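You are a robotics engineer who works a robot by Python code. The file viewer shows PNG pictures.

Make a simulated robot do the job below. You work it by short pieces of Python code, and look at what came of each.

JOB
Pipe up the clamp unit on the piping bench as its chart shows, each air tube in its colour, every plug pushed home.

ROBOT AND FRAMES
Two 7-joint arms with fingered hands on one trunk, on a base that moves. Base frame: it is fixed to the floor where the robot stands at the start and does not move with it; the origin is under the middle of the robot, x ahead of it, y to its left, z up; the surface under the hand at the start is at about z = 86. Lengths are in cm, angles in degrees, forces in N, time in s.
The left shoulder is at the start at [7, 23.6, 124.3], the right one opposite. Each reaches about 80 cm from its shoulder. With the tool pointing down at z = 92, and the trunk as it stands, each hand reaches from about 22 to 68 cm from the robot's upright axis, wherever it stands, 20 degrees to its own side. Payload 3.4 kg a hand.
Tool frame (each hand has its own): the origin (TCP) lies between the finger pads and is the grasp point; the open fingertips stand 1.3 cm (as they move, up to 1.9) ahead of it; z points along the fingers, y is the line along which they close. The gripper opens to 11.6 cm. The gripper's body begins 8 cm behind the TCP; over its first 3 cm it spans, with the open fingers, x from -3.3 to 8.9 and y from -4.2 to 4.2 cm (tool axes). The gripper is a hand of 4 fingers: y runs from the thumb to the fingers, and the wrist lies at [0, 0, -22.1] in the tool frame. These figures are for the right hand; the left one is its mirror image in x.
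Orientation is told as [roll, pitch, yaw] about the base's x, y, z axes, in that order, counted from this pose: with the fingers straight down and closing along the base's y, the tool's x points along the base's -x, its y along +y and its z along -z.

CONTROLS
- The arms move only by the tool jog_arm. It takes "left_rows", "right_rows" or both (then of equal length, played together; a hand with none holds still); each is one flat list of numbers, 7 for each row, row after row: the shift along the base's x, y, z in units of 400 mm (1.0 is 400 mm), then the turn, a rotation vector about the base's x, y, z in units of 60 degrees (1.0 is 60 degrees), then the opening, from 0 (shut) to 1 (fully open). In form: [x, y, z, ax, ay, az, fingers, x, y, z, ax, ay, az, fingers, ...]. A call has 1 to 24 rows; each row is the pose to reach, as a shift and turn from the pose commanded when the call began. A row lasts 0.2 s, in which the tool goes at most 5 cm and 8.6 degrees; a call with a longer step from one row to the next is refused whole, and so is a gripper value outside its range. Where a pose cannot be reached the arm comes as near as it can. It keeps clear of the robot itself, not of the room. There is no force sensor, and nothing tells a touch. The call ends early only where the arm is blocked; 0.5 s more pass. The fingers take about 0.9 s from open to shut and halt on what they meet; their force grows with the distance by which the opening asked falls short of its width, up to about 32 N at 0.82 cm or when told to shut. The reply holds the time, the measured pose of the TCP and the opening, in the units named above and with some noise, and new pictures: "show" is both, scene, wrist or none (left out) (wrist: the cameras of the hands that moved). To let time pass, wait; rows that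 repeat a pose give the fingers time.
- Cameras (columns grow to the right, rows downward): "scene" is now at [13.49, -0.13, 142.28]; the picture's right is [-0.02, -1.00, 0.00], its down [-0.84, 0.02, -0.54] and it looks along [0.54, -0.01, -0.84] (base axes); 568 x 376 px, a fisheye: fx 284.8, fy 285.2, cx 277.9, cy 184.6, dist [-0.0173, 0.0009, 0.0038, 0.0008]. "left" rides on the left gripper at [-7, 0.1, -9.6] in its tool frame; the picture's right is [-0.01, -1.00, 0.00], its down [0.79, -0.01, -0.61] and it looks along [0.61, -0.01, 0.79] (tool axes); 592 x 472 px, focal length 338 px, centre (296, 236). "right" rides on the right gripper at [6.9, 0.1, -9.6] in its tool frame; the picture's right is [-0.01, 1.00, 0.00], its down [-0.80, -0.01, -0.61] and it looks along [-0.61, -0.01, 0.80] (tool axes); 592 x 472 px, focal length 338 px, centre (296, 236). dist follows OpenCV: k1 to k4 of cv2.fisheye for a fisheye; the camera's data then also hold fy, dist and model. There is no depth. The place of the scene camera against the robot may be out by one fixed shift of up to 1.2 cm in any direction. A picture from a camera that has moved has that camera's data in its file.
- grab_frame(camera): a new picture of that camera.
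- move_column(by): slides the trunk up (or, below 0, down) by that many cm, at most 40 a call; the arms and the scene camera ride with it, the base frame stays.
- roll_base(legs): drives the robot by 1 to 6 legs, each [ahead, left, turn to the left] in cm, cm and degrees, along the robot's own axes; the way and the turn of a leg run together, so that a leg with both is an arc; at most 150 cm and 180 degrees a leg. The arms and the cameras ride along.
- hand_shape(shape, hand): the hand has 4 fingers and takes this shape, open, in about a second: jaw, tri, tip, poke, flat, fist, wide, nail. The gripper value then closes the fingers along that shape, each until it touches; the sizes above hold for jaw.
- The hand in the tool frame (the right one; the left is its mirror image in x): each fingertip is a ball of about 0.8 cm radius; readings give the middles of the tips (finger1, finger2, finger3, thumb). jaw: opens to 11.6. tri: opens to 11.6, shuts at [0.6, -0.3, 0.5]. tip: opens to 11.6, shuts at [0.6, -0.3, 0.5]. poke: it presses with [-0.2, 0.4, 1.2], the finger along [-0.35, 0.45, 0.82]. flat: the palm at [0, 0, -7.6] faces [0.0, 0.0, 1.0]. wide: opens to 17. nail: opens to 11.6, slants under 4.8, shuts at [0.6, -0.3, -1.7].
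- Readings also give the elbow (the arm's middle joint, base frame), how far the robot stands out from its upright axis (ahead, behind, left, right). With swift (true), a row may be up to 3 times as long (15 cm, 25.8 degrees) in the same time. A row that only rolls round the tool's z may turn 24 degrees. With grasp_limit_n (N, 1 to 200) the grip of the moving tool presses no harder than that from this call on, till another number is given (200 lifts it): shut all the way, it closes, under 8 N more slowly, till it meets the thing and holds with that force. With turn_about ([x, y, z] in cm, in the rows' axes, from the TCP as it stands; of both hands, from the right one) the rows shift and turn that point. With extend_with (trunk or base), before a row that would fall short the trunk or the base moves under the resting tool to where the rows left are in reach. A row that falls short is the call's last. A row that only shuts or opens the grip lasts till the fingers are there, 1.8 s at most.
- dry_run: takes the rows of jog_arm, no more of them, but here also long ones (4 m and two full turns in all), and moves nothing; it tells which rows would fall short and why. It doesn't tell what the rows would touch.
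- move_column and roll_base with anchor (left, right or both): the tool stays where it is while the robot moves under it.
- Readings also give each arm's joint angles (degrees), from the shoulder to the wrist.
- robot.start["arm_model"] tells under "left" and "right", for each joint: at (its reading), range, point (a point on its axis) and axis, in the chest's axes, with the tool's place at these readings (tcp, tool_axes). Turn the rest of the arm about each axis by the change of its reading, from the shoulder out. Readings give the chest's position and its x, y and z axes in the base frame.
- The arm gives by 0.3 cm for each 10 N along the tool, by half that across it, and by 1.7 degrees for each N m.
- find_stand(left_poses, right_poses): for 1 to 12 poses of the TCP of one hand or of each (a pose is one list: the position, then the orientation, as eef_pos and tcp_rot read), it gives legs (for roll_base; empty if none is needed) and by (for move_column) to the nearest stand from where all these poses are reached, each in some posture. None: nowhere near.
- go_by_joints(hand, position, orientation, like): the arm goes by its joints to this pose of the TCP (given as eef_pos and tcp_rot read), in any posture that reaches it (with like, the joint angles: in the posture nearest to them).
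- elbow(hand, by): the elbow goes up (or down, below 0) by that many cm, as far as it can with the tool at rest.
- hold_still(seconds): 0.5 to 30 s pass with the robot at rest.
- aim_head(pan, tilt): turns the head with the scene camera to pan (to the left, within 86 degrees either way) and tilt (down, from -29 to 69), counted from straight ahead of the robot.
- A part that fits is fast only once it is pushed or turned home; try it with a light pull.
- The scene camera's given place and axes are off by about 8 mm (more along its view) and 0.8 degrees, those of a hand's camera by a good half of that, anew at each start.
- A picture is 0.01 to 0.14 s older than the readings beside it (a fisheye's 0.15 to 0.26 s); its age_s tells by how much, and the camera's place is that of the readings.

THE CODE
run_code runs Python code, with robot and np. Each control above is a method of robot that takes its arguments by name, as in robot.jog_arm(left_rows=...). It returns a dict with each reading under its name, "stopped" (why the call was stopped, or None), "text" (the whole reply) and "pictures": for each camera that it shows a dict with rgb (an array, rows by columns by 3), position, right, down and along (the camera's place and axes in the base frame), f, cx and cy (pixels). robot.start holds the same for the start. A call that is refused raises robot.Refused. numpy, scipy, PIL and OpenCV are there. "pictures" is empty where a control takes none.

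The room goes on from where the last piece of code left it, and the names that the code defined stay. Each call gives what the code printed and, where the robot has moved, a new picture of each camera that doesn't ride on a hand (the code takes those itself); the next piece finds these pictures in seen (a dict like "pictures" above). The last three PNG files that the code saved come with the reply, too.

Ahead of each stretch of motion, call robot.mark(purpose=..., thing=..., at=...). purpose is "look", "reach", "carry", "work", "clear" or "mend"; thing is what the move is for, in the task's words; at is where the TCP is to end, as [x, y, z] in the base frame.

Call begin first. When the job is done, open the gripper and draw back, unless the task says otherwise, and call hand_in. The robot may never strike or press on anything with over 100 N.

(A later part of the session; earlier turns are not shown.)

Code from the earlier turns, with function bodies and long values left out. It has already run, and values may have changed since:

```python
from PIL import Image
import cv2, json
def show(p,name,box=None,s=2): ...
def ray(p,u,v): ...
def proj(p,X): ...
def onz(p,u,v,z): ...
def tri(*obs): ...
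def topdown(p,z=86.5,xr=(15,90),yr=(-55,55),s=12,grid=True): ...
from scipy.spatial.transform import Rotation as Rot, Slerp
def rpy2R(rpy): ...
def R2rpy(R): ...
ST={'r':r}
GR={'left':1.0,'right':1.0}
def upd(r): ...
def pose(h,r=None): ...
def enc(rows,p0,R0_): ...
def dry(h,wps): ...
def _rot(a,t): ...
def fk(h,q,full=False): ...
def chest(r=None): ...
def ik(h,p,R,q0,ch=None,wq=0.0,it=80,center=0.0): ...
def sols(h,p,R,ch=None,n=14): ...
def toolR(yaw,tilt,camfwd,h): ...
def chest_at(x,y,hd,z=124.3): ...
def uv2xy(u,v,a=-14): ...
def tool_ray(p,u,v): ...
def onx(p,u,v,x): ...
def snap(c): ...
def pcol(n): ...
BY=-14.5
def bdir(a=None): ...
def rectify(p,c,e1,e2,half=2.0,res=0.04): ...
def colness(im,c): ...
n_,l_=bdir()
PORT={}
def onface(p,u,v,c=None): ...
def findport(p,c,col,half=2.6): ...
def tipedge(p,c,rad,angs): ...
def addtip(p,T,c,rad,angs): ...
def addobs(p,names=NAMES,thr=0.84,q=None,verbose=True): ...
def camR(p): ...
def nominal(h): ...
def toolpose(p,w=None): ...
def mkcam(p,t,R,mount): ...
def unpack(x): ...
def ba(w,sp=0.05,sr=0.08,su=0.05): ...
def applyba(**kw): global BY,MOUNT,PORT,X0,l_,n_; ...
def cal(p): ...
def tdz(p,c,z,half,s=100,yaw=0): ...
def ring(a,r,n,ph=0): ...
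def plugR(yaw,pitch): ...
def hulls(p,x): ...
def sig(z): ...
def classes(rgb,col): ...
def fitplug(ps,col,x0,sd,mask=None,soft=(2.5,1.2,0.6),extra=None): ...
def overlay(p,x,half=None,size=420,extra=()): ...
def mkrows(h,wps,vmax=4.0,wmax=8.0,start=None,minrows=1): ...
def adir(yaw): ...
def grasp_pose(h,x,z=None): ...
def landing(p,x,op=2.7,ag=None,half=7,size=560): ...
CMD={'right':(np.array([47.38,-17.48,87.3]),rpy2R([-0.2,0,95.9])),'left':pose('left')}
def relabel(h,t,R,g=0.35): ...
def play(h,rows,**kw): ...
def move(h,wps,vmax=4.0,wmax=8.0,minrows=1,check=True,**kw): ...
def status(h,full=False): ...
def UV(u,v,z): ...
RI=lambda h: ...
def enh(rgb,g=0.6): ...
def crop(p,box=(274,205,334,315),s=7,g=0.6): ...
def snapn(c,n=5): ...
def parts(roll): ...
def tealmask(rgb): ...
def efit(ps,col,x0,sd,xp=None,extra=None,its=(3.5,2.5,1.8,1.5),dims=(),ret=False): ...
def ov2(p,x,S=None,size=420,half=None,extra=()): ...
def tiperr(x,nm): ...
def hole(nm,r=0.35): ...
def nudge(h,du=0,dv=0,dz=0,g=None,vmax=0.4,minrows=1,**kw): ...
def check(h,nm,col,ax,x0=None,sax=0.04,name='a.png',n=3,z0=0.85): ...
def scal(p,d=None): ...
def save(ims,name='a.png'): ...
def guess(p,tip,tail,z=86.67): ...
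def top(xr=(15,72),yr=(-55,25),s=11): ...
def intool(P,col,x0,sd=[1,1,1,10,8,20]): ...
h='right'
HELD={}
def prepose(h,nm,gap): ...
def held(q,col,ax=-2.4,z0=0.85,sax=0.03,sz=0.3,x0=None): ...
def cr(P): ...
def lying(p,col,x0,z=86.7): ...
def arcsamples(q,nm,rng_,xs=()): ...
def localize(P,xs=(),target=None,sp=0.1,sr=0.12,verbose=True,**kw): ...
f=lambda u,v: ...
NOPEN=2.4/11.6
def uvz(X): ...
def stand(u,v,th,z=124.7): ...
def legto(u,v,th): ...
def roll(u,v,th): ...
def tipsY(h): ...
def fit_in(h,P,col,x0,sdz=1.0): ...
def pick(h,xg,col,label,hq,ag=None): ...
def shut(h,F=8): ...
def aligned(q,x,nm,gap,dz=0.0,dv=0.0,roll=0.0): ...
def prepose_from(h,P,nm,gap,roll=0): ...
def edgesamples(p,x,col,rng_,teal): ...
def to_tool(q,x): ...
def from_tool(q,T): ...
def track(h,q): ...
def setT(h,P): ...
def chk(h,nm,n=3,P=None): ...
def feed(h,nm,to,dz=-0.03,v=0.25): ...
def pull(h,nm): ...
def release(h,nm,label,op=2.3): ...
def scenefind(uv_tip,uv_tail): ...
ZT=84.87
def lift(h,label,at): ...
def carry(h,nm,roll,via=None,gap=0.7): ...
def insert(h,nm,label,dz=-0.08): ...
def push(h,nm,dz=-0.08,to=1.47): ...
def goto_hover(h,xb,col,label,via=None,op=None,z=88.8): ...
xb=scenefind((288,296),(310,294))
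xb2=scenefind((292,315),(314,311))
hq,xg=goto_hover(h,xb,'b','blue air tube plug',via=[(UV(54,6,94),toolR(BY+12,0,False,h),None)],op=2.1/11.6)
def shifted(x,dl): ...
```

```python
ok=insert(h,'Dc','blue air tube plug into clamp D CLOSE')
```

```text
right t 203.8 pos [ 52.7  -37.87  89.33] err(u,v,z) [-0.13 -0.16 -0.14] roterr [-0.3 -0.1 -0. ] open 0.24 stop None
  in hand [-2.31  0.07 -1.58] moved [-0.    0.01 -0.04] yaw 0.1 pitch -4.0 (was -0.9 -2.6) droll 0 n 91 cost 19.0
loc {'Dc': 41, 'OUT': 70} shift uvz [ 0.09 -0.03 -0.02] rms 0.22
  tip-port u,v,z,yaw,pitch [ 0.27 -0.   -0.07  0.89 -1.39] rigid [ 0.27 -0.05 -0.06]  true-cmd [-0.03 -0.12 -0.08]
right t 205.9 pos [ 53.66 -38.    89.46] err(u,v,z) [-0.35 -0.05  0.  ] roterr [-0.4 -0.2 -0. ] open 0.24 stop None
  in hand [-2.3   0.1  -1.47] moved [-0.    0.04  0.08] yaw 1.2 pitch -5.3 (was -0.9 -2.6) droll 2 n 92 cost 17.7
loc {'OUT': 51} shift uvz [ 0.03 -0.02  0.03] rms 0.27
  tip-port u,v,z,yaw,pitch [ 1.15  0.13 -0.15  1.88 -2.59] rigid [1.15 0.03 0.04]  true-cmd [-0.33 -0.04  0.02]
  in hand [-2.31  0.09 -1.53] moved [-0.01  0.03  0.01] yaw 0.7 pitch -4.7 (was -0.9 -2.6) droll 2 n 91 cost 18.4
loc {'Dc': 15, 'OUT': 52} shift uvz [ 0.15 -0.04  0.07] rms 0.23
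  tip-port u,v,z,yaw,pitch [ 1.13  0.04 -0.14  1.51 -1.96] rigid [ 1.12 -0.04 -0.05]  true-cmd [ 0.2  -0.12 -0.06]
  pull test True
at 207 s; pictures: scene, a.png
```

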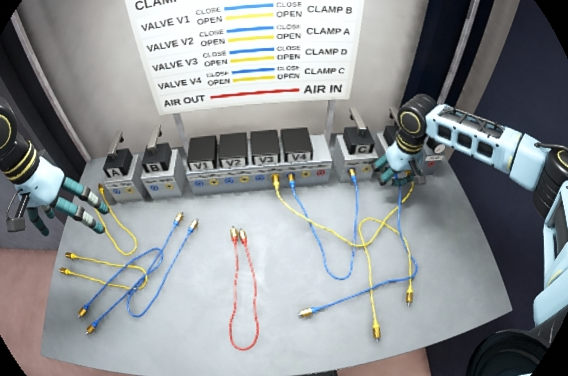

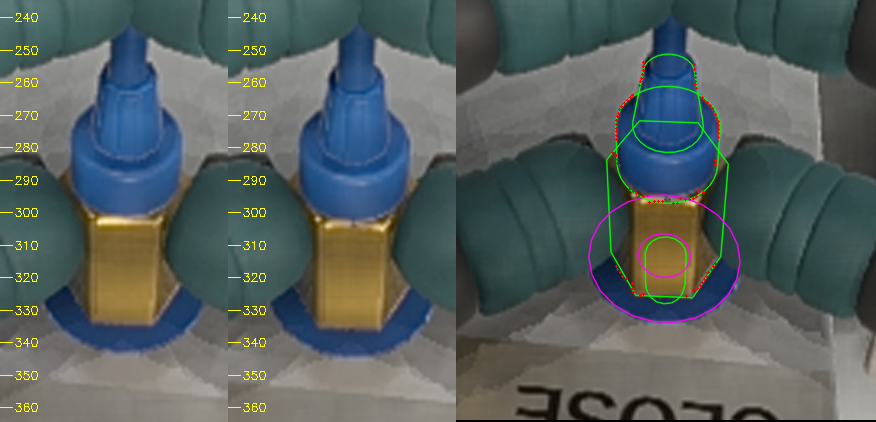

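```python
xb=scenefind((296,316),(318,311));print(xb)
move(h,release(h,'Dc','blue air tube plug in clamp D CLOSE'),vmax=1.3)
hq,xg=goto_hover(h,xb,'b','blue air tube, other plug',via=[(UV(53,-18,95),toolR(BY+12,0,False,h),None)])
```

```text
[33.44 -5.12 86.67 81.08  0.    0.  ]
right t 213.3 pos [32.91 -7.63 88.79] err(u,v,z) [-0.12 -0.17 -0.01] roterr [-0.1  0.1 -0.3] open 2.25 stop None
lying [33.81 -5.16 86.69 85.49 -0.57  9.13] 141 16.5
at 213 s; pictures: scene, b.png
```

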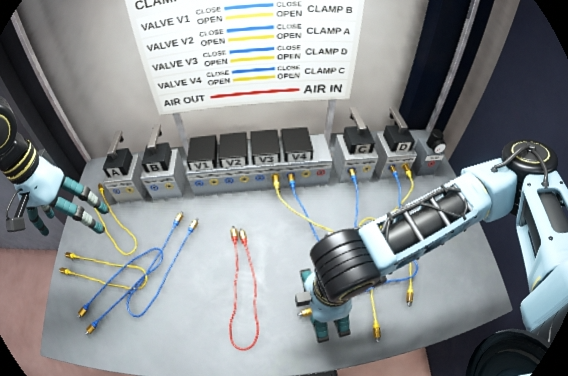

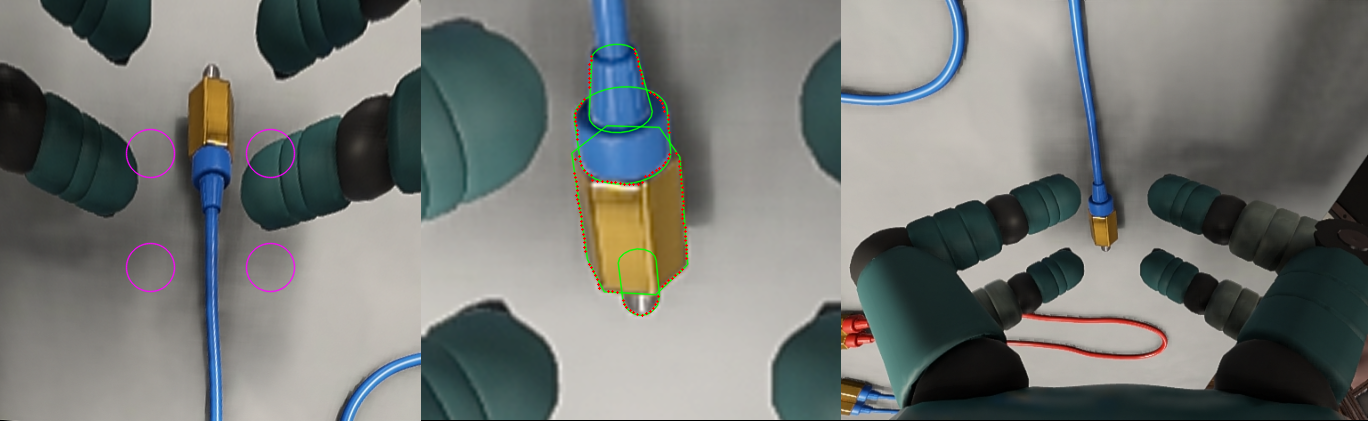

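```python
def keep(src='a.png',dst='c.png'): Image.open(src).save(dst)
if pick(h,xg,'b','blue air tube, other plug',hq):
    d=lift(h,'blue air tube plug to valve V3 CLOSE',PORT['V3c']-n_*3.3);keep()
    if d<0.33: carry(h,'V3c',-8,via=[(UV(44,5,93),toolR(BY+45,0,False,h),None)])
```

```text
right t 214.7 pos [33.65 -7.53 85.14] err(u,v,z) [0.03 0.03 0.27] roterr [-0.  -0.3  0.1] open 2.34 stop None
  landed: plug in tool [-2.23  0.03 -1.66] roll 12 tips [ 1.93  1.83 -1.81]
  shut: plug in tool [-2.2  -0.03 -1.73] roll 11 tips [ 1.32  0.74 -1.88] open 0.34
held: tool [-2.22 -0.01 -1.67] dyaw -2.3 dpitch -1.3 roll 11 n 118 cost 23.6
  lifted: tips [ 1.26  0.74 -1.78] d 0.10
right t 225.4 pos [60.21 -5.66 89.27] err(u,v,z) [-0.09  0.02 -0.1 ] roterr [-0.2 -0.1  0. ] open 0.12 stop None
  in hand [-2.22 -0.04 -1.64] moved [-0.   -0.03  0.03] yaw -1.8 pitch -3.8 (was -2.3 -1.3) droll 2 n 105 cost 25.1
loc {'V1o': 31, 'V2o': 50, 'V3c': 58, 'V4o': 42, 'IN': 28} shift uvz [ 0.09 -0.03 -0.01] rms 0.35
  tip-port u,v,z,yaw,pitch [-0.66  0.05 -0.17  0.11 -2.38] rigid [-0.66  0.09 -0.05]  true-cmd [ 0.04  0.07 -0.03]
at 227 s; pictures: scene, c.png, a.png
```

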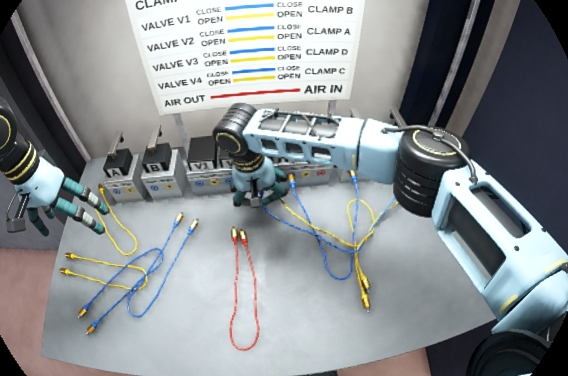

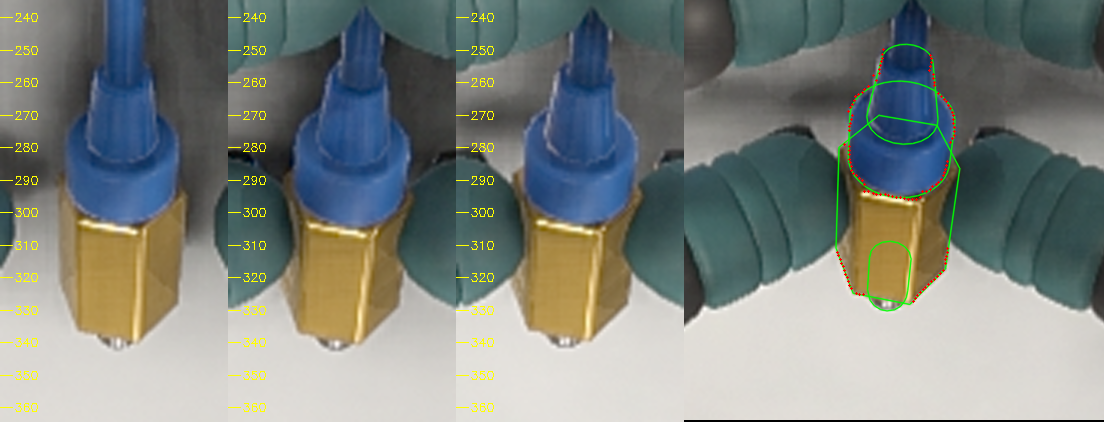

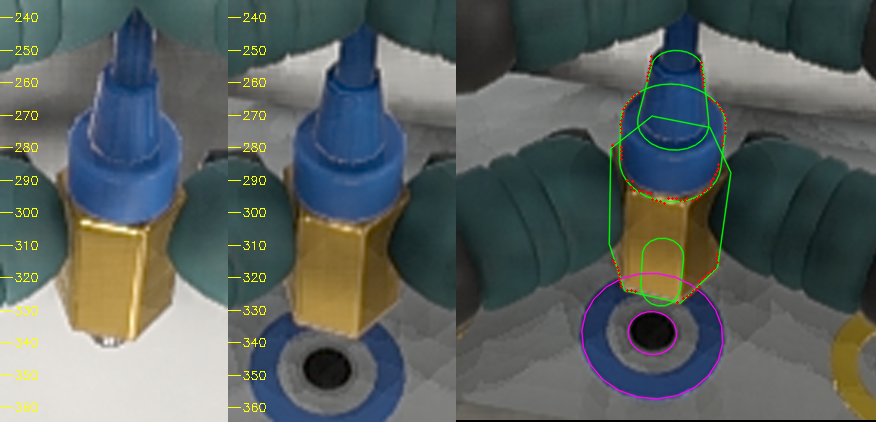

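```python
def blendT(h,k=0.6):
    Hd=HELD[h];T=to_tool(Hd['q'],Hd['x']);T0=Hd['T']
    Hd['T']=(T0[0]+(T[0]-T0[0])*k,Rot.from_rotvec(Rot.from_matrix(T[1]@T0[1].T).as_rotvec()*k).as_matrix()@T0[1])
def feed(h,nm,to,dz=-0.08,v=0.25):
    Hd=HELD[h];blendT(h);q=Hd['q'];x=from_tool(q,Hd['T']);t,R=q['tcp'];e=tiperr(x,nm)
    a=plugR(x[3],x[4])[:,0];ax=np.cross(a,n_);D=Rot.from_rotvec(ax).as_matrix();tip=x[:3]+2*a
    c=CMD[h][0]+(D-np.eye(3))@(t-tip)-l_*e[1]+[0,0,dz-e[2]];Rn=D@CMD[h][1]
    wp=[(c+n_*(to-e[0]),Rn,None)];vm=[v]
    if e[0]<-0.3: wp=[(c+n_*(-0.25-e[0]),Rn,None)]+wp;vm=[0.3,v]
    move(h,wp,vmax=vm,wmax=2,check=False);status(h)
ok=insert(h,'V3c','blue air tube plug into valve V3 CLOSE')
```

```text
right t 228.7 pos [61.29 -5.97 89.28] err(u,v,z) [-0.02  0.05 -0.03] roterr [-0.3  0.2  0.2] open 0.12 stop None
  in hand [-2.22 -0.05 -1.67] moved [-0.   -0.02 -0.01] yaw -1.9 pitch -2.6 (was -2.0 -2.8) droll 7 n 103 cost 22.5
loc {'V1o': 23, 'V2o': 28, 'V3c': 27, 'V4o': 49} shift uvz [ 0.07 -0.02  0.05] rms 0.43
  tip-port u,v,z,yaw,pitch [ 0.25 -0.01 -0.06  0.24 -0.16] rigid [ 0.24  0.   -0.08]  true-cmd [-0.07  0.06 -0.01]
right t 230.6 pos [62.21 -6.17 89.19] err(u,v,z) [-0.27  0.09 -0.12] roterr [-0.4 -0.2  0.2] open 0.12 stop None
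  in hand [-2.22 -0.05 -1.6 ] moved [ 0.   -0.02  0.05] yaw -2.0 pitch -3.1 (was -2.0 -2.8) droll 7 n 100 cost 20.5
loc {'V1o': 27, 'V4o': 62} shift uvz [-0.06 -0.01  0.07] rms 0.36
  tip-port u,v,z,yaw,pitch [ 1.18  0.01 -0.1   0.03 -0.17] rigid [ 1.18  0.04 -0.04]  true-cmd [-0.32  0.09 -0.01]
  in hand [-2.22 -0.05 -1.68] moved [-0.   -0.02 -0.03] yaw -1.9 pitch -3.3 (was -2.0 -2.8) droll 6 n 94 cost 19.5
loc {'V1o': 28, 'V4o': 60} shift uvz [0.04 0.05 0.01] rms 0.33
  tip-port u,v,z,yaw,pitch [ 1.07  0.   -0.05  0.09 -0.56] rigid [ 1.07  0.02 -0.06]  true-cmd [ 0.14  0.08 -0.01]
  pull test True
at 232 s; pictures: scene, a.png
```

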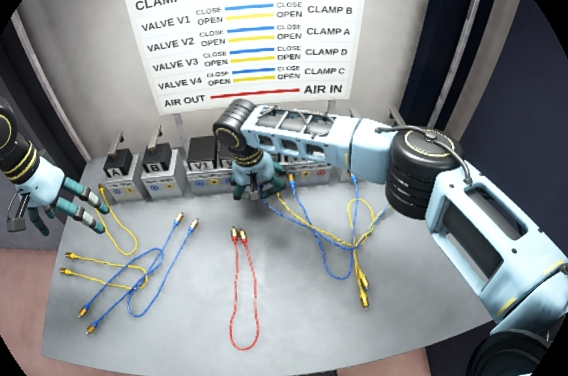

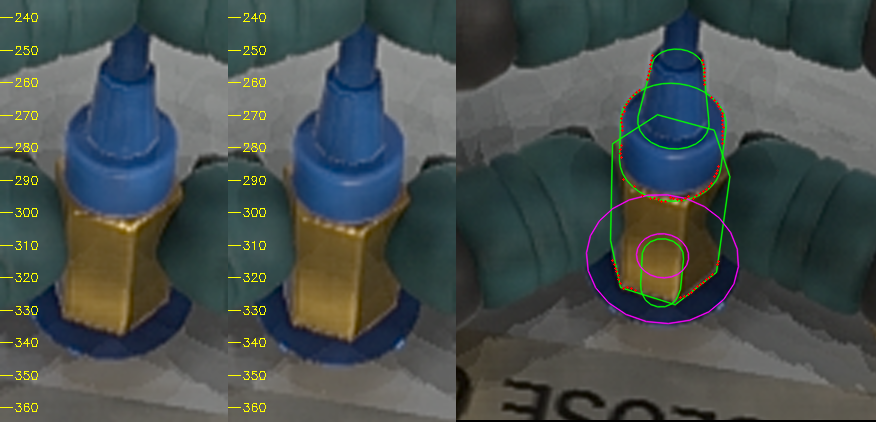

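```python
Sx=scal(snapn('scene',8));Image.fromarray(topdown(Sx,86.6,(22,62),(-42,2),22)).save('a.png')
```

```text
at 232 s; pictures: a.png
```

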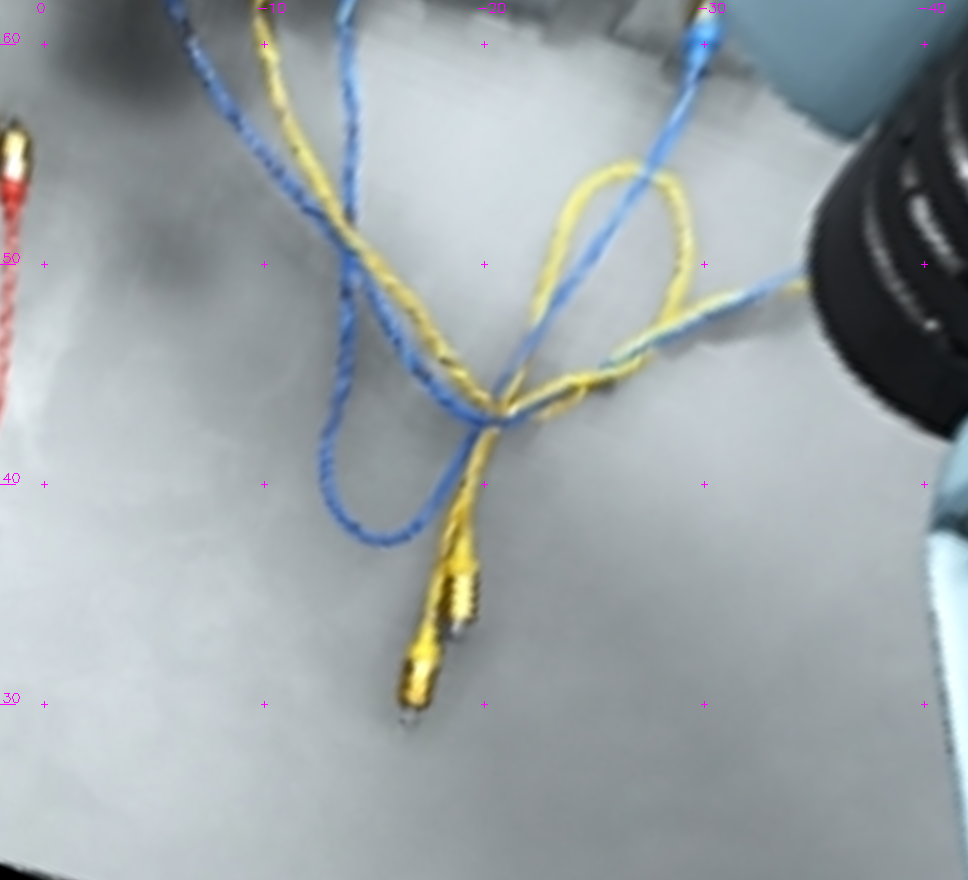

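```python
xP=np.array([31.1,-17.0,86.7,171,0,0]);xQ=np.array([35.2,-18.9,86.7,177,0,0])
move(h,release(h,'V3c','blue air tube plug in valve V3 CLOSE'),vmax=1.3)
p,R=grasp_pose(h,xP,88.8);robot.mark(purpose="reach",thing="yellow air tube plug",at=grasp_pose(h,xP,ZT)[0].tolist())
move(h,[(UV(54,6,94),toolR(BY-25,0,False,h),None),(UV(44,-3,94),toolR(BY-110,0,False,h),None),(p+n_*1.5+[0,0,2],R,None),(p,R,None)],vmax=[4,4,4,2]);status(h,True)
H=snapn(h,2);hq=cal(H);xg,S=lying(hq,'y',xP)
save([landing(hq,xg,2.4,-0.5,size=600,half=9),cv2.resize(H['rgb'],(753,600))],'b.png')
```

```text
right t 240.9 pos [ 33.45 -17.31  88.78] err(u,v,z) [-0.04  0.06 -0.02] roterr [ 0.4 -0.1  0.2] open 2.28 stop None
  tips [[1.94, 1.98, -1.58], [-1.89, 1.95, -1.72], [-1.89, -2.02, -1.68], [1.95, -1.87, -1.68]] q [53.1, 64.2, -85.2, 139.0, 57.8, -83.2, 160.7]
lying [ 30.9  -16.7   86.68 168.4   -1.55   3.05] 136 23.9
at 241 s; pictures: scene, b.png
```

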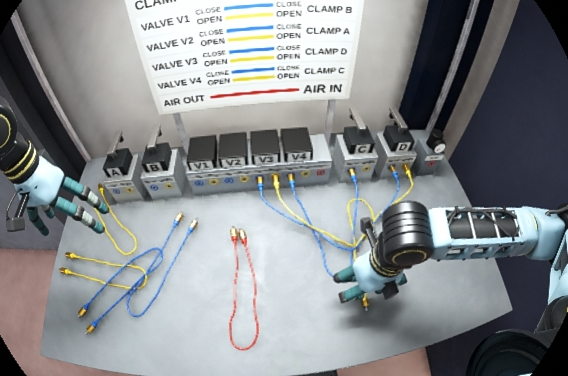

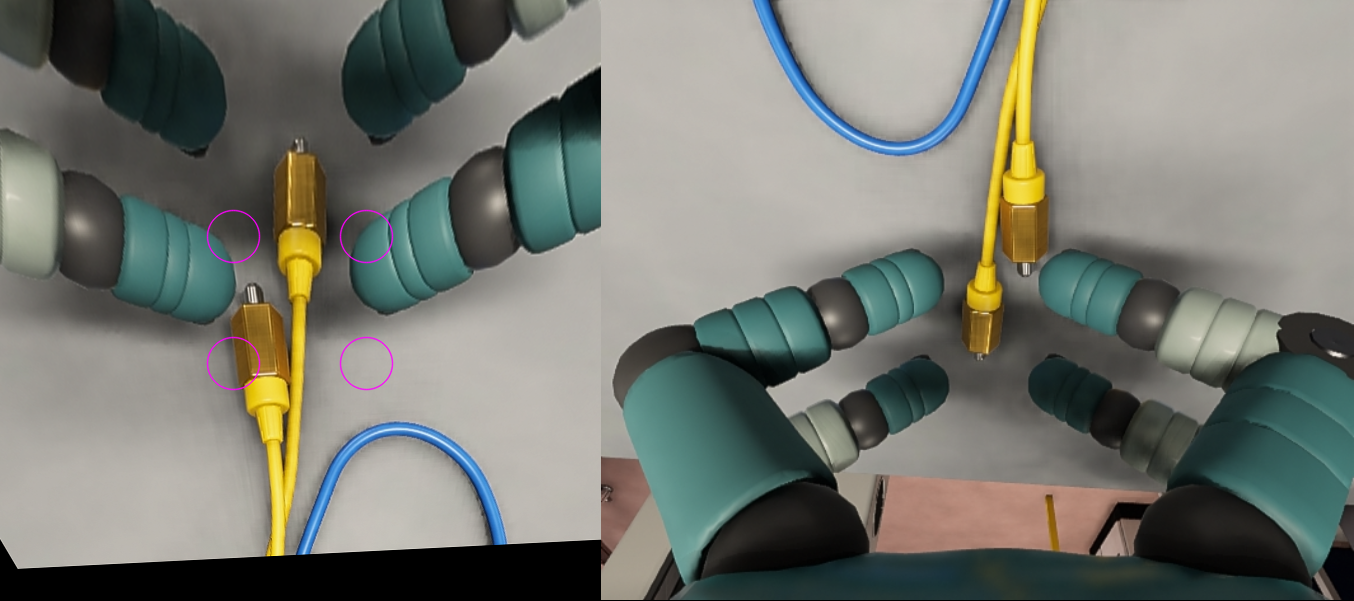

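```python
def column(by,anchor=None):
    z0=chest()[0][2];r=upd(robot.move_column(by=by,**({'anchor':anchor} if anchor else {})));dz=chest()[0][2]-z0
    for k in CMD:
        if k!=anchor: CMD[k]=(CMD[k][0]+[0,0,dz],CMD[k][1])
        relabel(k,*pose(k),0.5)
    print('chest z',chest()[0][2],r['stopped'])
relabel(h,*hq['tcp'],0.6)
a=adir(xg[3]);pr=xg[:3]+a*(-0.6+1.9);pr[2]=85.25;Rr=toolR(172,0,False,h)
robot.mark(purpose="reach",thing="yellow air tube plug, to draw it clear of its twin",at=pr.tolist())
column(7,'right')
move(h,[(pr+[0,0,2.3],Rr,None),(pr+[0,0,0.8],None,None),(pr,None,None)],vmax=[2,1.2,0.6]);status(h,True)
Pa=snap(h)
upd(robot.jog_arm(right_rows=[0,0,0,0,0,0,0]*5,grasp_limit_n=6));GR[h]=0;status(h,True)
Pb=snap(h);save([Pa['rgb'][100:400,150:450],Pb['rgb'][100:400,150:450]])
```

```text
chest z 131.41 None
right t 244.4 pos [ 29.75 -16.47  85.23] err(u,v,z) [ 0.12  0.   -0.02] roterr [0.1 0.1 0.1] open 2.28 stop None
  tips [[1.94, 1.98, -1.58], [-1.89, 1.95, -1.72], [-1.89, -2.02, -1.68], [1.95, -1.87, -1.68]] q [41.8, 59.6, -95.7, 128.7, 39.2, -71.5, 163.1]
right t 246.2 pos [ 29.75 -16.46  85.24] err(u,v,z) [ 0.12  0.01 -0.01] roterr [0.1 0.1 0.1] open 0.81 stop None
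  tips [[1.89, 1.27, -1.74], [-1.88, 0.62, -1.92], [-1.83, -0.61, -1.93], [1.9, -1.25, -1.8]] q [41.8, 59.6, -95.7, 128.8, 39.2, -71.6, 163.2]
at 246 s; pictures: scene, a.png
```

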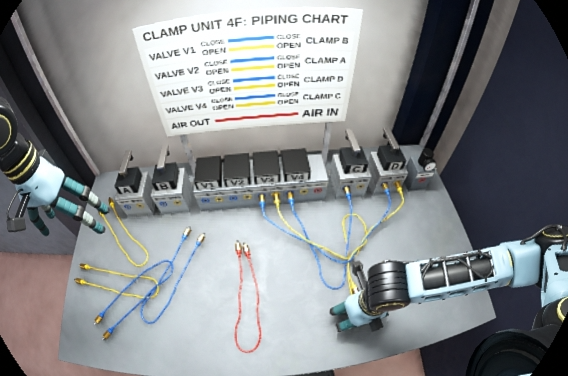

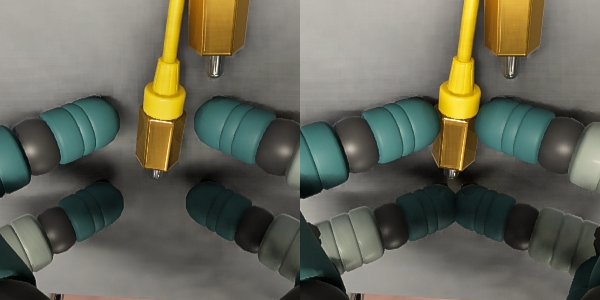

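```python
p2=CMD[h][0]+l_*5.0-n_*2.0;R2_=toolR(176,0,False,h)
robot.mark(purpose="carry",thing="yellow air tube plug, clear of its twin",at=p2.tolist())
move(h,[(CMD[h][0]+[0,0,0.4]-n_*1.0,None,None),(p2+[0,0,0.4],R2_,None),(p2,None,None)],vmax=[0.7,1.6,0.4])
move(h,[(p2,None,NOPEN)],minrows=3,check=False)
xb=np.r_[(p2+adir(176)*(-1.9+0.6))[:2],86.7,173,0,0]
p,R=grasp_pose(h,xb,87.8);robot.mark(purpose="reach",thing="yellow air tube plug",at=grasp_pose(h,xb,ZT)[0].tolist())
move(h,[(p2+[0,0,1.8],None,None),(p,R,None)],vmax=[1.2,1.6]);status(h,True)
H=snapn(h,2);hq=cal(H);xg,S=lying(hq,'y',xb)
save([landing(hq,xg,2.4,-0.5,size=420),ov2(hq,xg,S),cv2.resize(H['rgb'],(527,420))],'b.png')
```

```text
right t 251.3 pos [ 32.65 -11.45  87.73] err(u,v,z) [-0.    0.03 -0.07] roterr [ 0.2  0.5 -0.2] open 2.42 stop None
  tips [[1.88, 2.01, -1.74], [-1.87, 1.95, -1.8], [-1.92, -1.98, -1.84], [1.9, -1.96, -1.78]] q [40.6, 48.3, -88.7, 127.3, 42.4, -82.5, 165.0]
lying [ 30.78 -11.37  86.65 145.58   0.44   1.25] 141 30.4
at 251 s; pictures: scene, b.png
```

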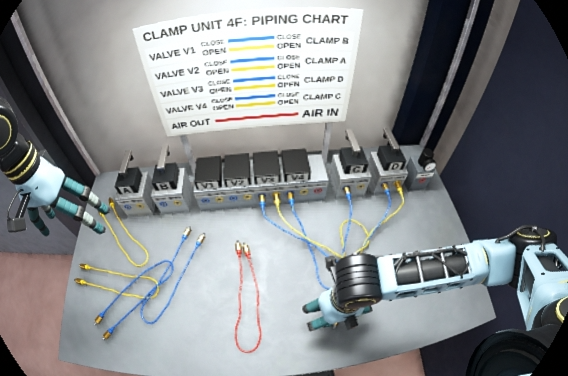

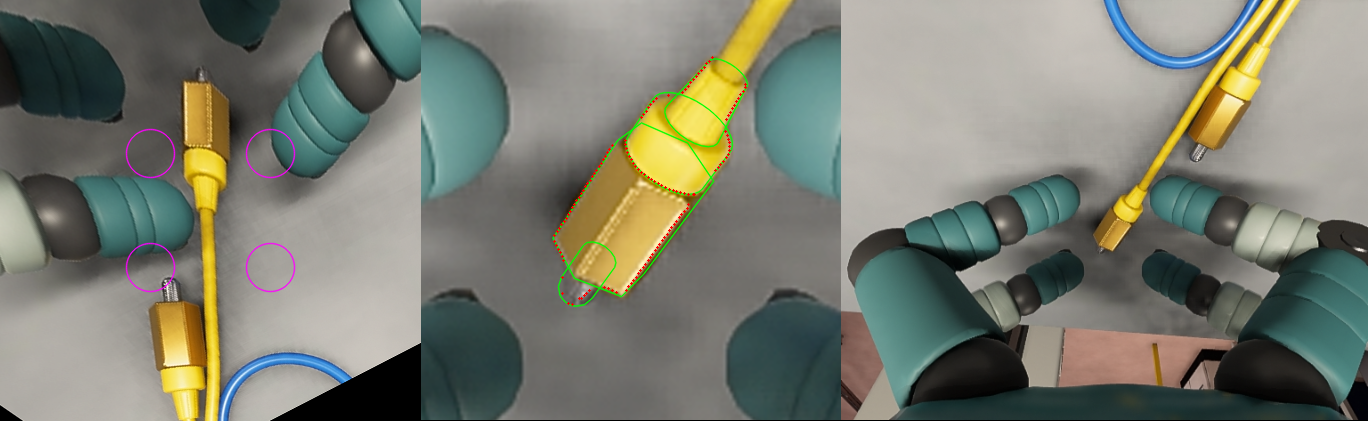

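```python
xg,S=lying(hq,'y',xg)
q0=np.array(ST['r']['right_joint angles']);q0[6]=-160
for z in (88.5,ZT):
    print(ik(h,*grasp_pose(h,xg,z),q0,center=1)[::3], ik(h,*grasp_pose(h,xg,z),q0)[0])
p,R=grasp_pose(h,xg,89.0)
y0=173;wps=[(CMD[h][0]+[0,0,1.2],toolR(y0+10,0,False,h),None)]+[(p,toolR(y,0,False,h),None) for y in (260,340,420,xg[3]+360)]+[(grasp_pose(h,xg,ZT)[0],R,None)]
rows=mkrows(h,wps,vmax=100,wmax=20,start=CMD[h]);print(len(rows))
rv=enc(rows,*CMD[h]);print(robot.dry_run(right_rows=rv)['text'])
```

```text
lying [ 30.78 -11.37  86.65 145.58   0.45   1.27] 141 30.4
(array([  78.39,   43.23, -125.41,  128.68,   53.1 ,  -63.93, -152.59]), np.float64(15.321091828804555)) [  54.86   50.32 -101.49  128.68   47.22  -76.3  -163.52]
(array([  73.23,   40.74, -126.19,  122.51,   49.25,  -60.81, -152.51]), np.float64(19.488497761883195)) [  52.36   47.83 -104.06  122.51   43.85  -71.78 -163.82]
18
right hand would fall short: row 10, 11, 12, 13, 14, 15 (row 10: the arm would meet the robot's body; short by 0.0 cm and 92.0 degrees; another posture of the arm reaches the last pose; with extend_with the robot looks for a place from which the rows are in reach)
right fingertips at the last pose, as now bent (base frame): [[33.2, -15.4, 86.5], [30.0, -13.3, 86.6], [32.3, -10.0, 86.6], [35.4, -12.1, 86.6]]
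at 251 s; pictures: scene
```

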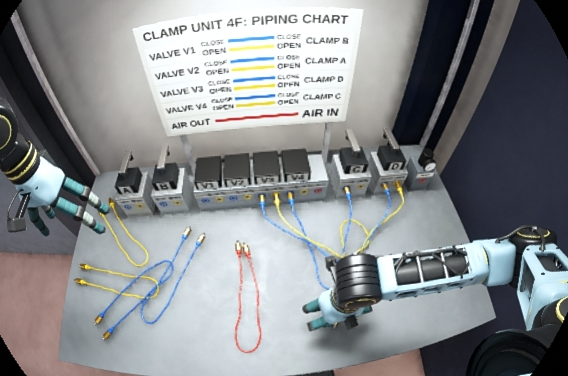

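```python
def enc(rows,p0,R0_):
    out=[];prev=np.zeros(3)
    for p,R,g in rows:
        rv=np.degrees(Rot.from_matrix(R@R0_.T).as_rotvec());n=np.linalg.norm(rv)
        if n>1e-6:
            alt=rv*(n-360)/n
            if np.linalg.norm(alt-prev)<np.linalg.norm(rv-prev): rv=alt
        prev=rv;out+=list((p-p0)/40)+list(rv/60)+[float(np.clip(g,0,1))]
    return [float(x) for x in out]
print(robot.dry_run(right_rows=enc(rows,*CMD[h]))['text'])
```

```text
every row is in reach
right fingertips at the last pose, as now bent (base frame): [[33.2, -15.4, 86.5], [30.0, -13.3, 86.6], [32.3, -10.0, 86.6], [35.4, -12.1, 86.6]]
at 251 s; pictures: scene
```

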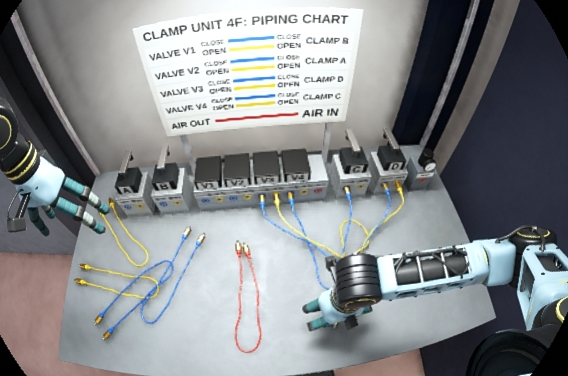

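```python
robot.mark(purpose="reach",thing="yellow air tube plug",at=grasp_pose(h,xg,ZT)[0].tolist())
p,R=grasp_pose(h,xg,89.0)
move(h,[(p,toolR(185,0,False,h),None)],vmax=1.2)
tot=xg[3]+360-185;w=np.r_[0.5,np.ones(15),0.5];ys=185+np.cumsum(w)/w.sum()*tot
play(h,[(p,toolR(y,0,False,h),GR[h]) for y in ys]);status(h,True)
H=snapn(h,2);hq=cal(H);xg,S=lying(hq,'y',xg)
save([landing(hq,xg,2.4,-0.5,size=420),ov2(hq,xg,S),cv2.resize(H['rgb'],(527,420))],'b.png')
```

```text
right t 256.0 pos [ 32.9  -12.72  88.96] err(u,v,z) [ 0.14  0.04 -0.04] roterr [-0.1 -0.1  0.1] open 2.4 stop None
  tips [[1.88, 2.01, -1.74], [-1.87, 1.95, -1.8], [-1.92, -1.98, -1.84], [1.9, -1.96, -1.78]] q [83.6, 41.2, -130.1, 129.7, 54.3, -61.1, -149.9]
lying [ 30.86 -11.4   86.69 146.77  -1.79   2.07] 138 29.6
at 256 s; pictures: scene, b.png
```

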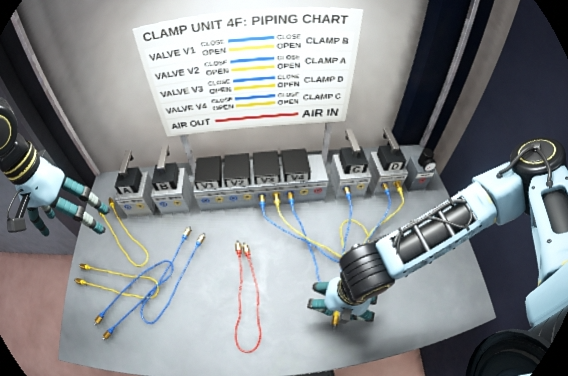

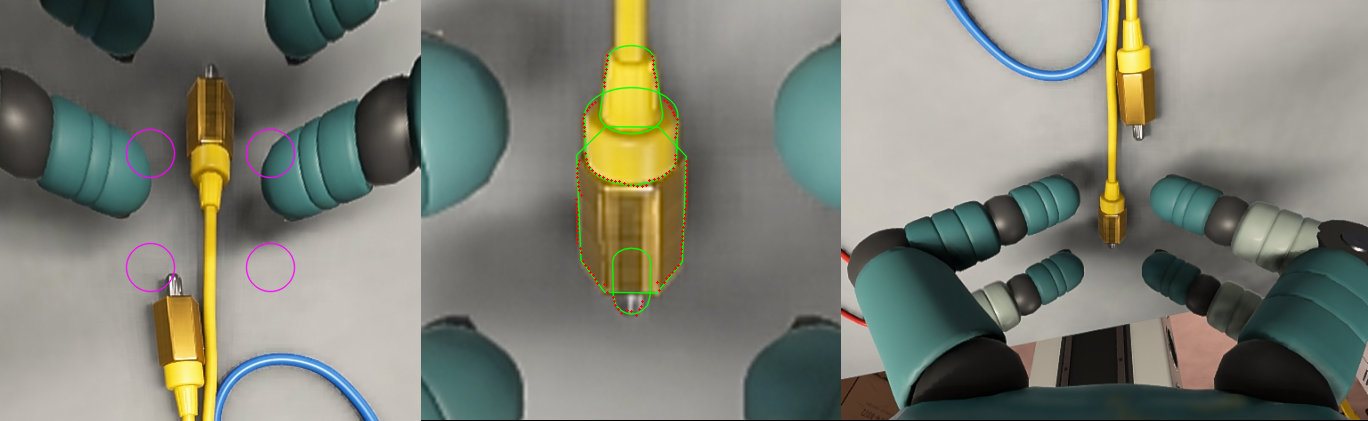

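```python
if pick(h,xg,'y','yellow air tube plug',hq,ag=-0.45):
    d=lift(h,'yellow air tube plug to clamp C OPEN',PORT['Co']-n_*3.3);show(HELD[h]['G2'],'b.png',(170,40,450,380),1.8)
```

```text
right t 257.7 pos [ 32.64 -12.51  85.14] err(u,v,z) [-0.22  0.13  0.27] roterr [ 0.   0.  -0.2] open 2.45 stop None
  landed: plug in tool [-2.18  0.13 -1.69] roll 2 tips [ 1.96  1.98 -1.82]
  shut: plug in tool [-2.27 -0.03 -1.63] roll 3 tips [ 1.3  0.7 -1.8] open 0.26
held: tool [-2.23 -0.   -1.59] dyaw -1.2 dpitch -1.9 roll 7 n 117 cost 24.7
  lifted: tips [ 1.3   0.66 -1.8 ] d 0.20
at 262 s; pictures: scene, a.png, b.png
```

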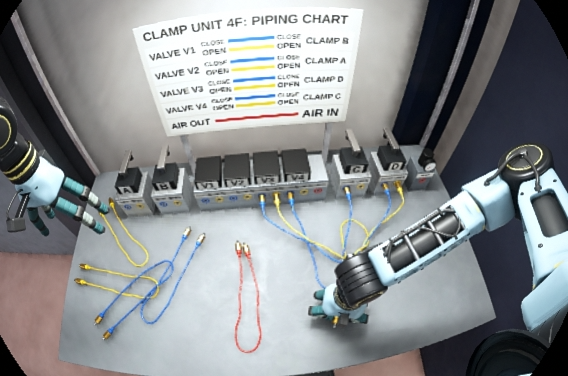

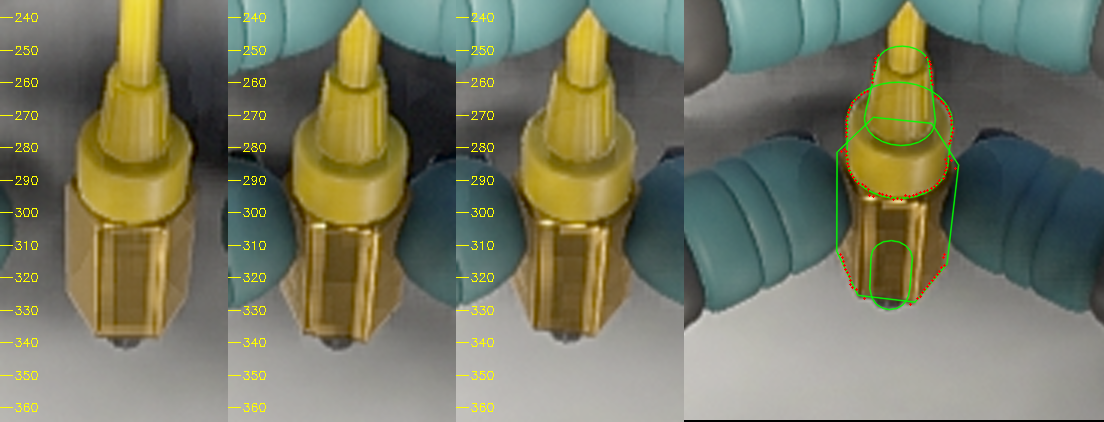

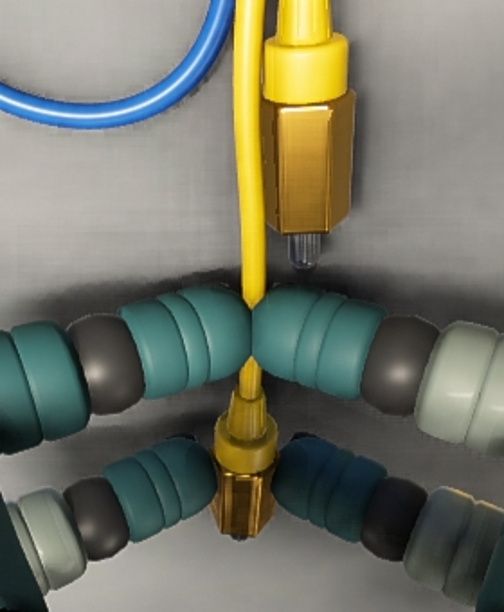

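```python
robot.mark(purpose="carry",thing="yellow air tube plug to valve V4 OPEN",at=(PORT['V4o']-n_*3.3).tolist())
carry(h,'V4o',8,via=[(UV(40,4,93),toolR(BY+100,0,False,h),None),(UV(48,3,95),toolR(BY+35,0,False,h),None)])
Sx=scal(snapn('scene',6));Image.fromarray(topdown(Sx,86.6,(22,62),(-42,2),16)).save('b.png')
```

```text
right t 267.9 pos [ 57.54 -15.63  89.36] err(u,v,z) [-0.15  0.01 -0.05] roterr [ 0.  -0.2 -0.2] open 0.19 stop None
  in hand [-2.23  0.01 -1.56] moved [-0.    0.02  0.04] yaw -0.9 pitch -4.8 (was -1.2 -1.9) droll -5 n 96 cost 24.9
loc {'V2o': 30, 'V4o': 60, 'IN': 38} shift uvz [ 0.05 -0.    0.07] rms 0.34
  tip-port u,v,z,yaw,pitch [-0.82  0.06 -0.1   0.61 -2.59] rigid [-0.82  0.01  0.03]  true-cmd [-0.11  0.02  0.05]
at 268 s; pictures: scene, a.png, b.png
```

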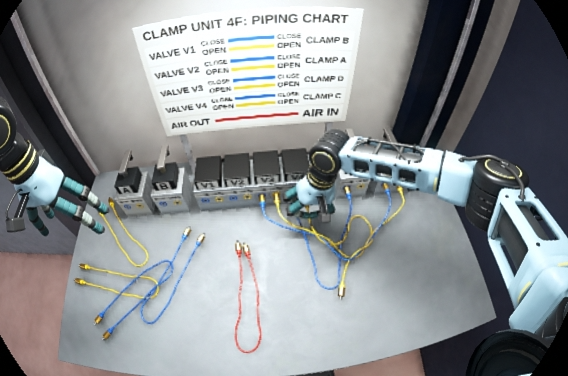

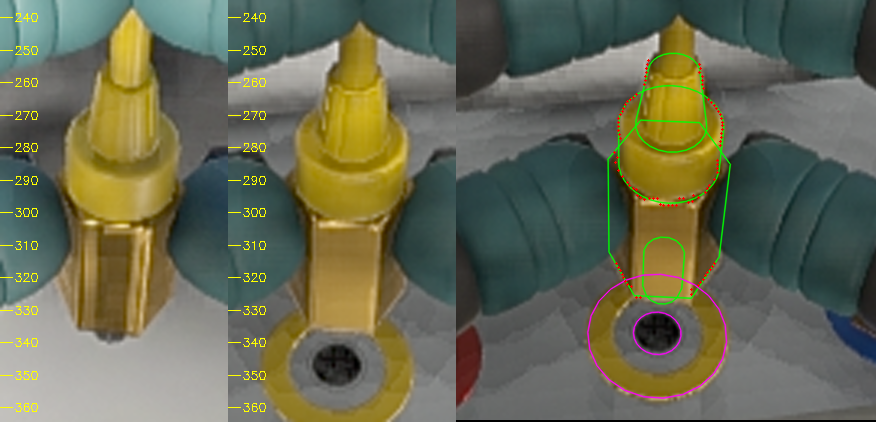

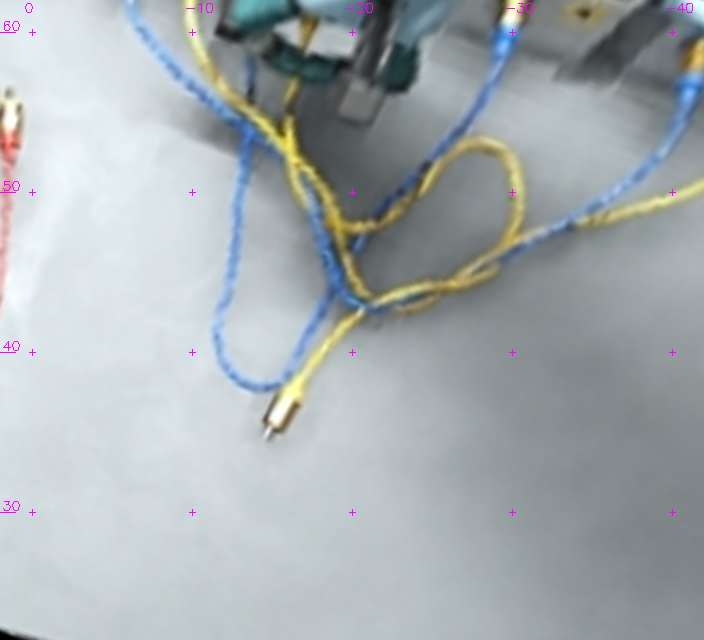

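```python
ok=insert(h,'V4o','yellow air tube plug into valve V4 OPEN')
```

```text
right t 269.3 pos [ 58.67 -15.78  89.26] err(u,v,z) [-0.22  0.16 -0.01] roterr [-0.1 -0.2 -0.4] open 0.19 stop None
  in hand [-2.23  0.01 -1.64] moved [-0.    0.01 -0.07] yaw -0.8 pitch -3.3 (was -1.0 -3.6) droll 1 n 97 cost 19.4
loc {'V4o': 29} shift uvz [ 0.04 -0.09  0.05] rms 0.24
  tip-port u,v,z,yaw,pitch [ 0.31  0.02 -0.06 -0.07  0.45] rigid [ 0.31  0.02 -0.14]  true-cmd [-0.15  0.04 -0.02]
right t 271.3 pos [ 59.52 -16.09  89.29] err(u,v,z) [-0.41  0.09 -0.03] roterr [-0.2 -0.4 -0.5] open 0.19 stop None
  in hand [-2.23 -0.01 -1.55] moved [ 0.   -0.01  0.02] yaw -1.6 pitch -5.0 (was -1.0 -3.6) droll -2 n 96 cost 20.2
no ports
  tip-port u,v,z,yaw,pitch [ 1.15  0.04 -0.13 -0.71 -1.19] rigid [ 1.15  0.07 -0.06]  true-cmd [-0.39  0.11  0.  ]
  in hand [-2.23 -0.   -1.59] moved [-0.   -0.01 -0.02] yaw -1.4 pitch -3.7 (was -1.0 -3.6) droll -2 n 94 cost 25.1
no ports
  tip-port u,v,z,yaw,pitch [ 1.03 -0.05 -0.14 -0.56 -0.05] rigid [ 1.03 -0.02 -0.15]  true-cmd [ 0.04  0.02 -0.07]
  pull test True
at 272 s; pictures: scene, a.png
```

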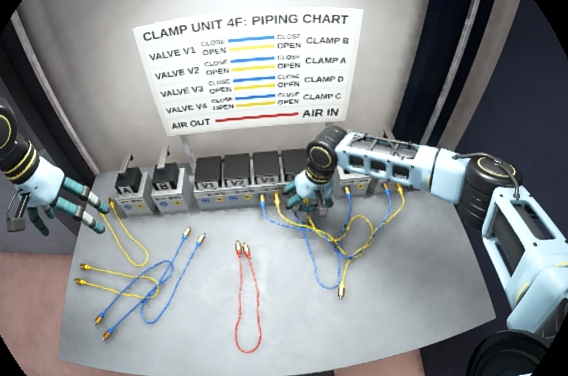

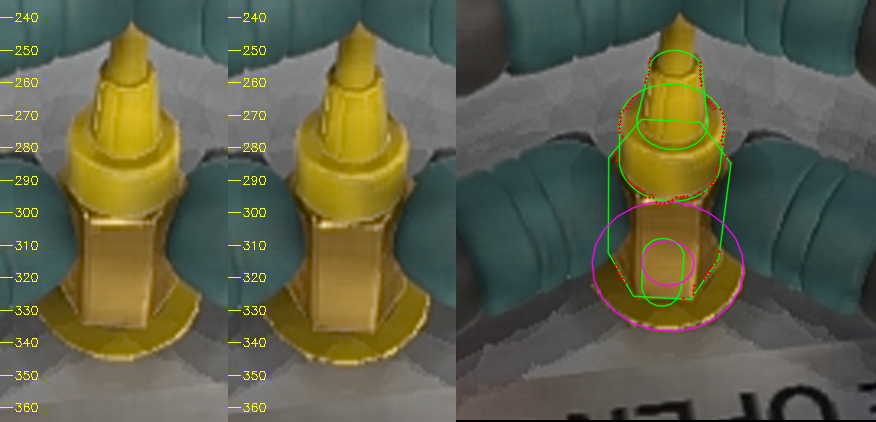

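```python
xb=scenefind((339,299),(343,283));print(xb)
move(h,release(h,'V4o','yellow air tube plug in valve V4 OPEN'),vmax=1.3)
hq,xg=goto_hover(h,xb,'y','yellow air tube, other plug',via=[(UV(54,-2,95),toolR(BY+20,0,False,h),None),(UV(45,-5,95),toolR(BY+100,0,False,h),None)],z=89.5);status(h,True)
```

```text
[ 36.41 -15.6   86.67 141.41   0.     0.  ]
right t 279.8 pos [ 38.2  -17.06  89.41] err(u,v,z) [-0.1   0.02 -0.09] roterr [ 0.3  0.2 -0.1] open 2.3 stop None
lying [ 36.37 -15.39  86.68 148.26  -0.37  15.9 ] 124 15.9
right t 279.8 pos [ 38.2  -17.06  89.41] err(u,v,z) [-0.1   0.02 -0.09] roterr [ 0.3  0.2 -0.1] open 2.3 stop None
  tips [[1.91, 1.92, -1.69], [-1.91, 1.93, -1.7], [-1.9, -1.96, -1.67], [1.9, -2.03, -1.66]] q [77.4, 50.2, -116.9, 121.4, 62.1, -64.3, -165.7]
at 280 s; pictures: scene, b.png
```

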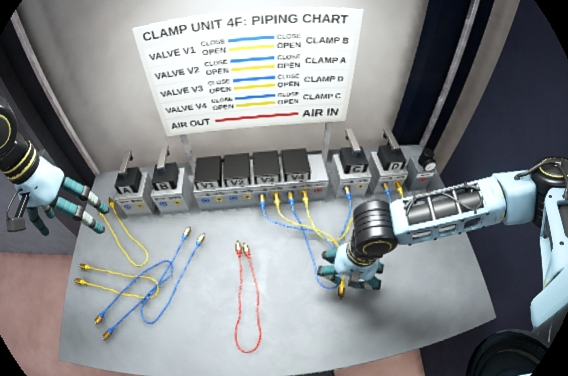

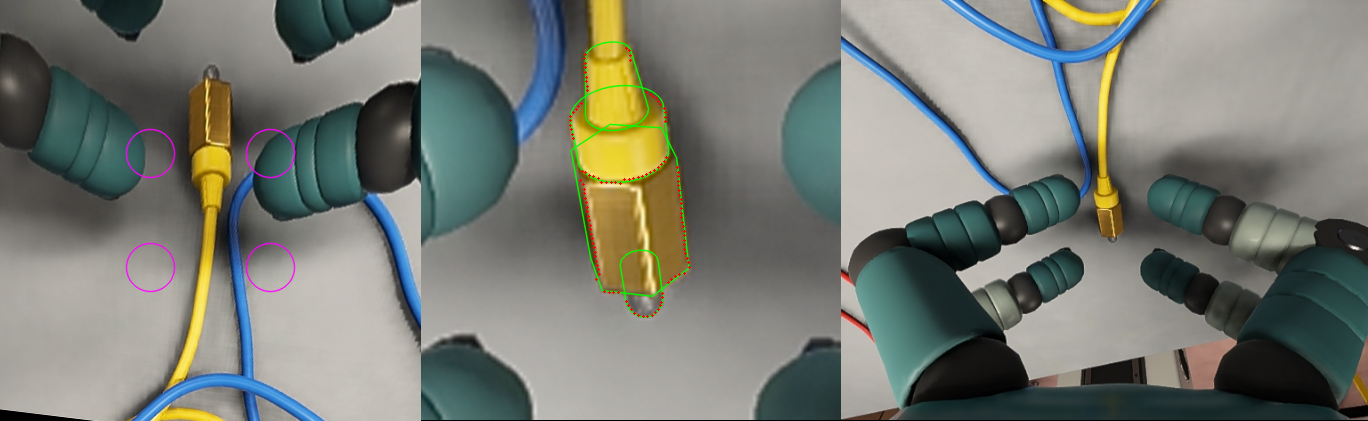

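```python
relabel(h,*hq['tcp'],0.6)
a=adir(xg[3]);pr=xg[:3]+a*(0.25+1.9);pr[2]=85.15;Rr=toolR(146,0,False,h)
robot.mark(purpose="reach",thing="yellow air tube plug, to draw it clear of the blue loop",at=pr.tolist())
move(h,[(pr+[0,0,2.6],Rr,None),(pr+[0,0,0.8],None,None),(pr,None,None)],vmax=[2,1.2,0.6]);status(h,True)
upd(robot.jog_arm(right_rows=[0,0,0,0,0,0,0]*5,grasp_limit_n=8));GR[h]=0;status(h,True)
Pb=snap(h)
p2=pr+a*7.0+adir(xg[3]+90)*0.6
robot.mark(purpose="carry",thing="yellow air tube plug, clear of the blue loop",at=p2.tolist())
move(h,[(pr+a*1+[0,0,0.4],None,None),(p2+[0,0,0.4],None,None),(p2+[0,0,0.1],None,None)],vmax=[0.6,1.3,0.4]);status(h,True)
Pc=snap(h);save([Pb['rgb'],Pc['rgb']])
```

```text
right t 281.7 pos [ 34.39 -14.25  85.2 ] err(u,v,z) [-0.15 -0.03  0.05] roterr [ 0.   0.  -0.3] open 2.31 stop None
  tips [[1.91, 1.92, -1.69], [-1.91, 1.93, -1.7], [-1.9, -1.96, -1.67], [1.9, -2.03, -1.66]] q [70.4, 45.2, -120.6, 121.3, 51.0, -62.5, -159.9]
right t 283.2 pos [ 34.37 -14.26  85.16] err(u,v,z) [-0.17 -0.05  0.01] roterr [-0.1  0.1 -0.3] open 0.75 stop None
  tips [[1.89, 1.25, -1.85], [-1.86, 0.56, -1.91], [-1.97, -0.57, -1.93], [1.9, -1.35, -1.83]] q [70.4, 45.2, -120.6, 121.2, 51.0, -62.5, -159.8]
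right t 285.4 pos [ 28.28 -11.11  85.2 ] err(u,v,z) [ 0.01 -0.02 -0.05] roterr [-0.1  0.1 -0.3] open 0.75 stop None
  tips [[1.89, 1.25, -1.85], [-1.86, 0.56, -1.91], [-1.97, -0.57, -1.93], [1.9, -1.35, -1.83]] q [65.0, 43.5, -123.3, 129.6, 40.1, -68.0, -147.5]
at 285 s; pictures: scene, a.png
```

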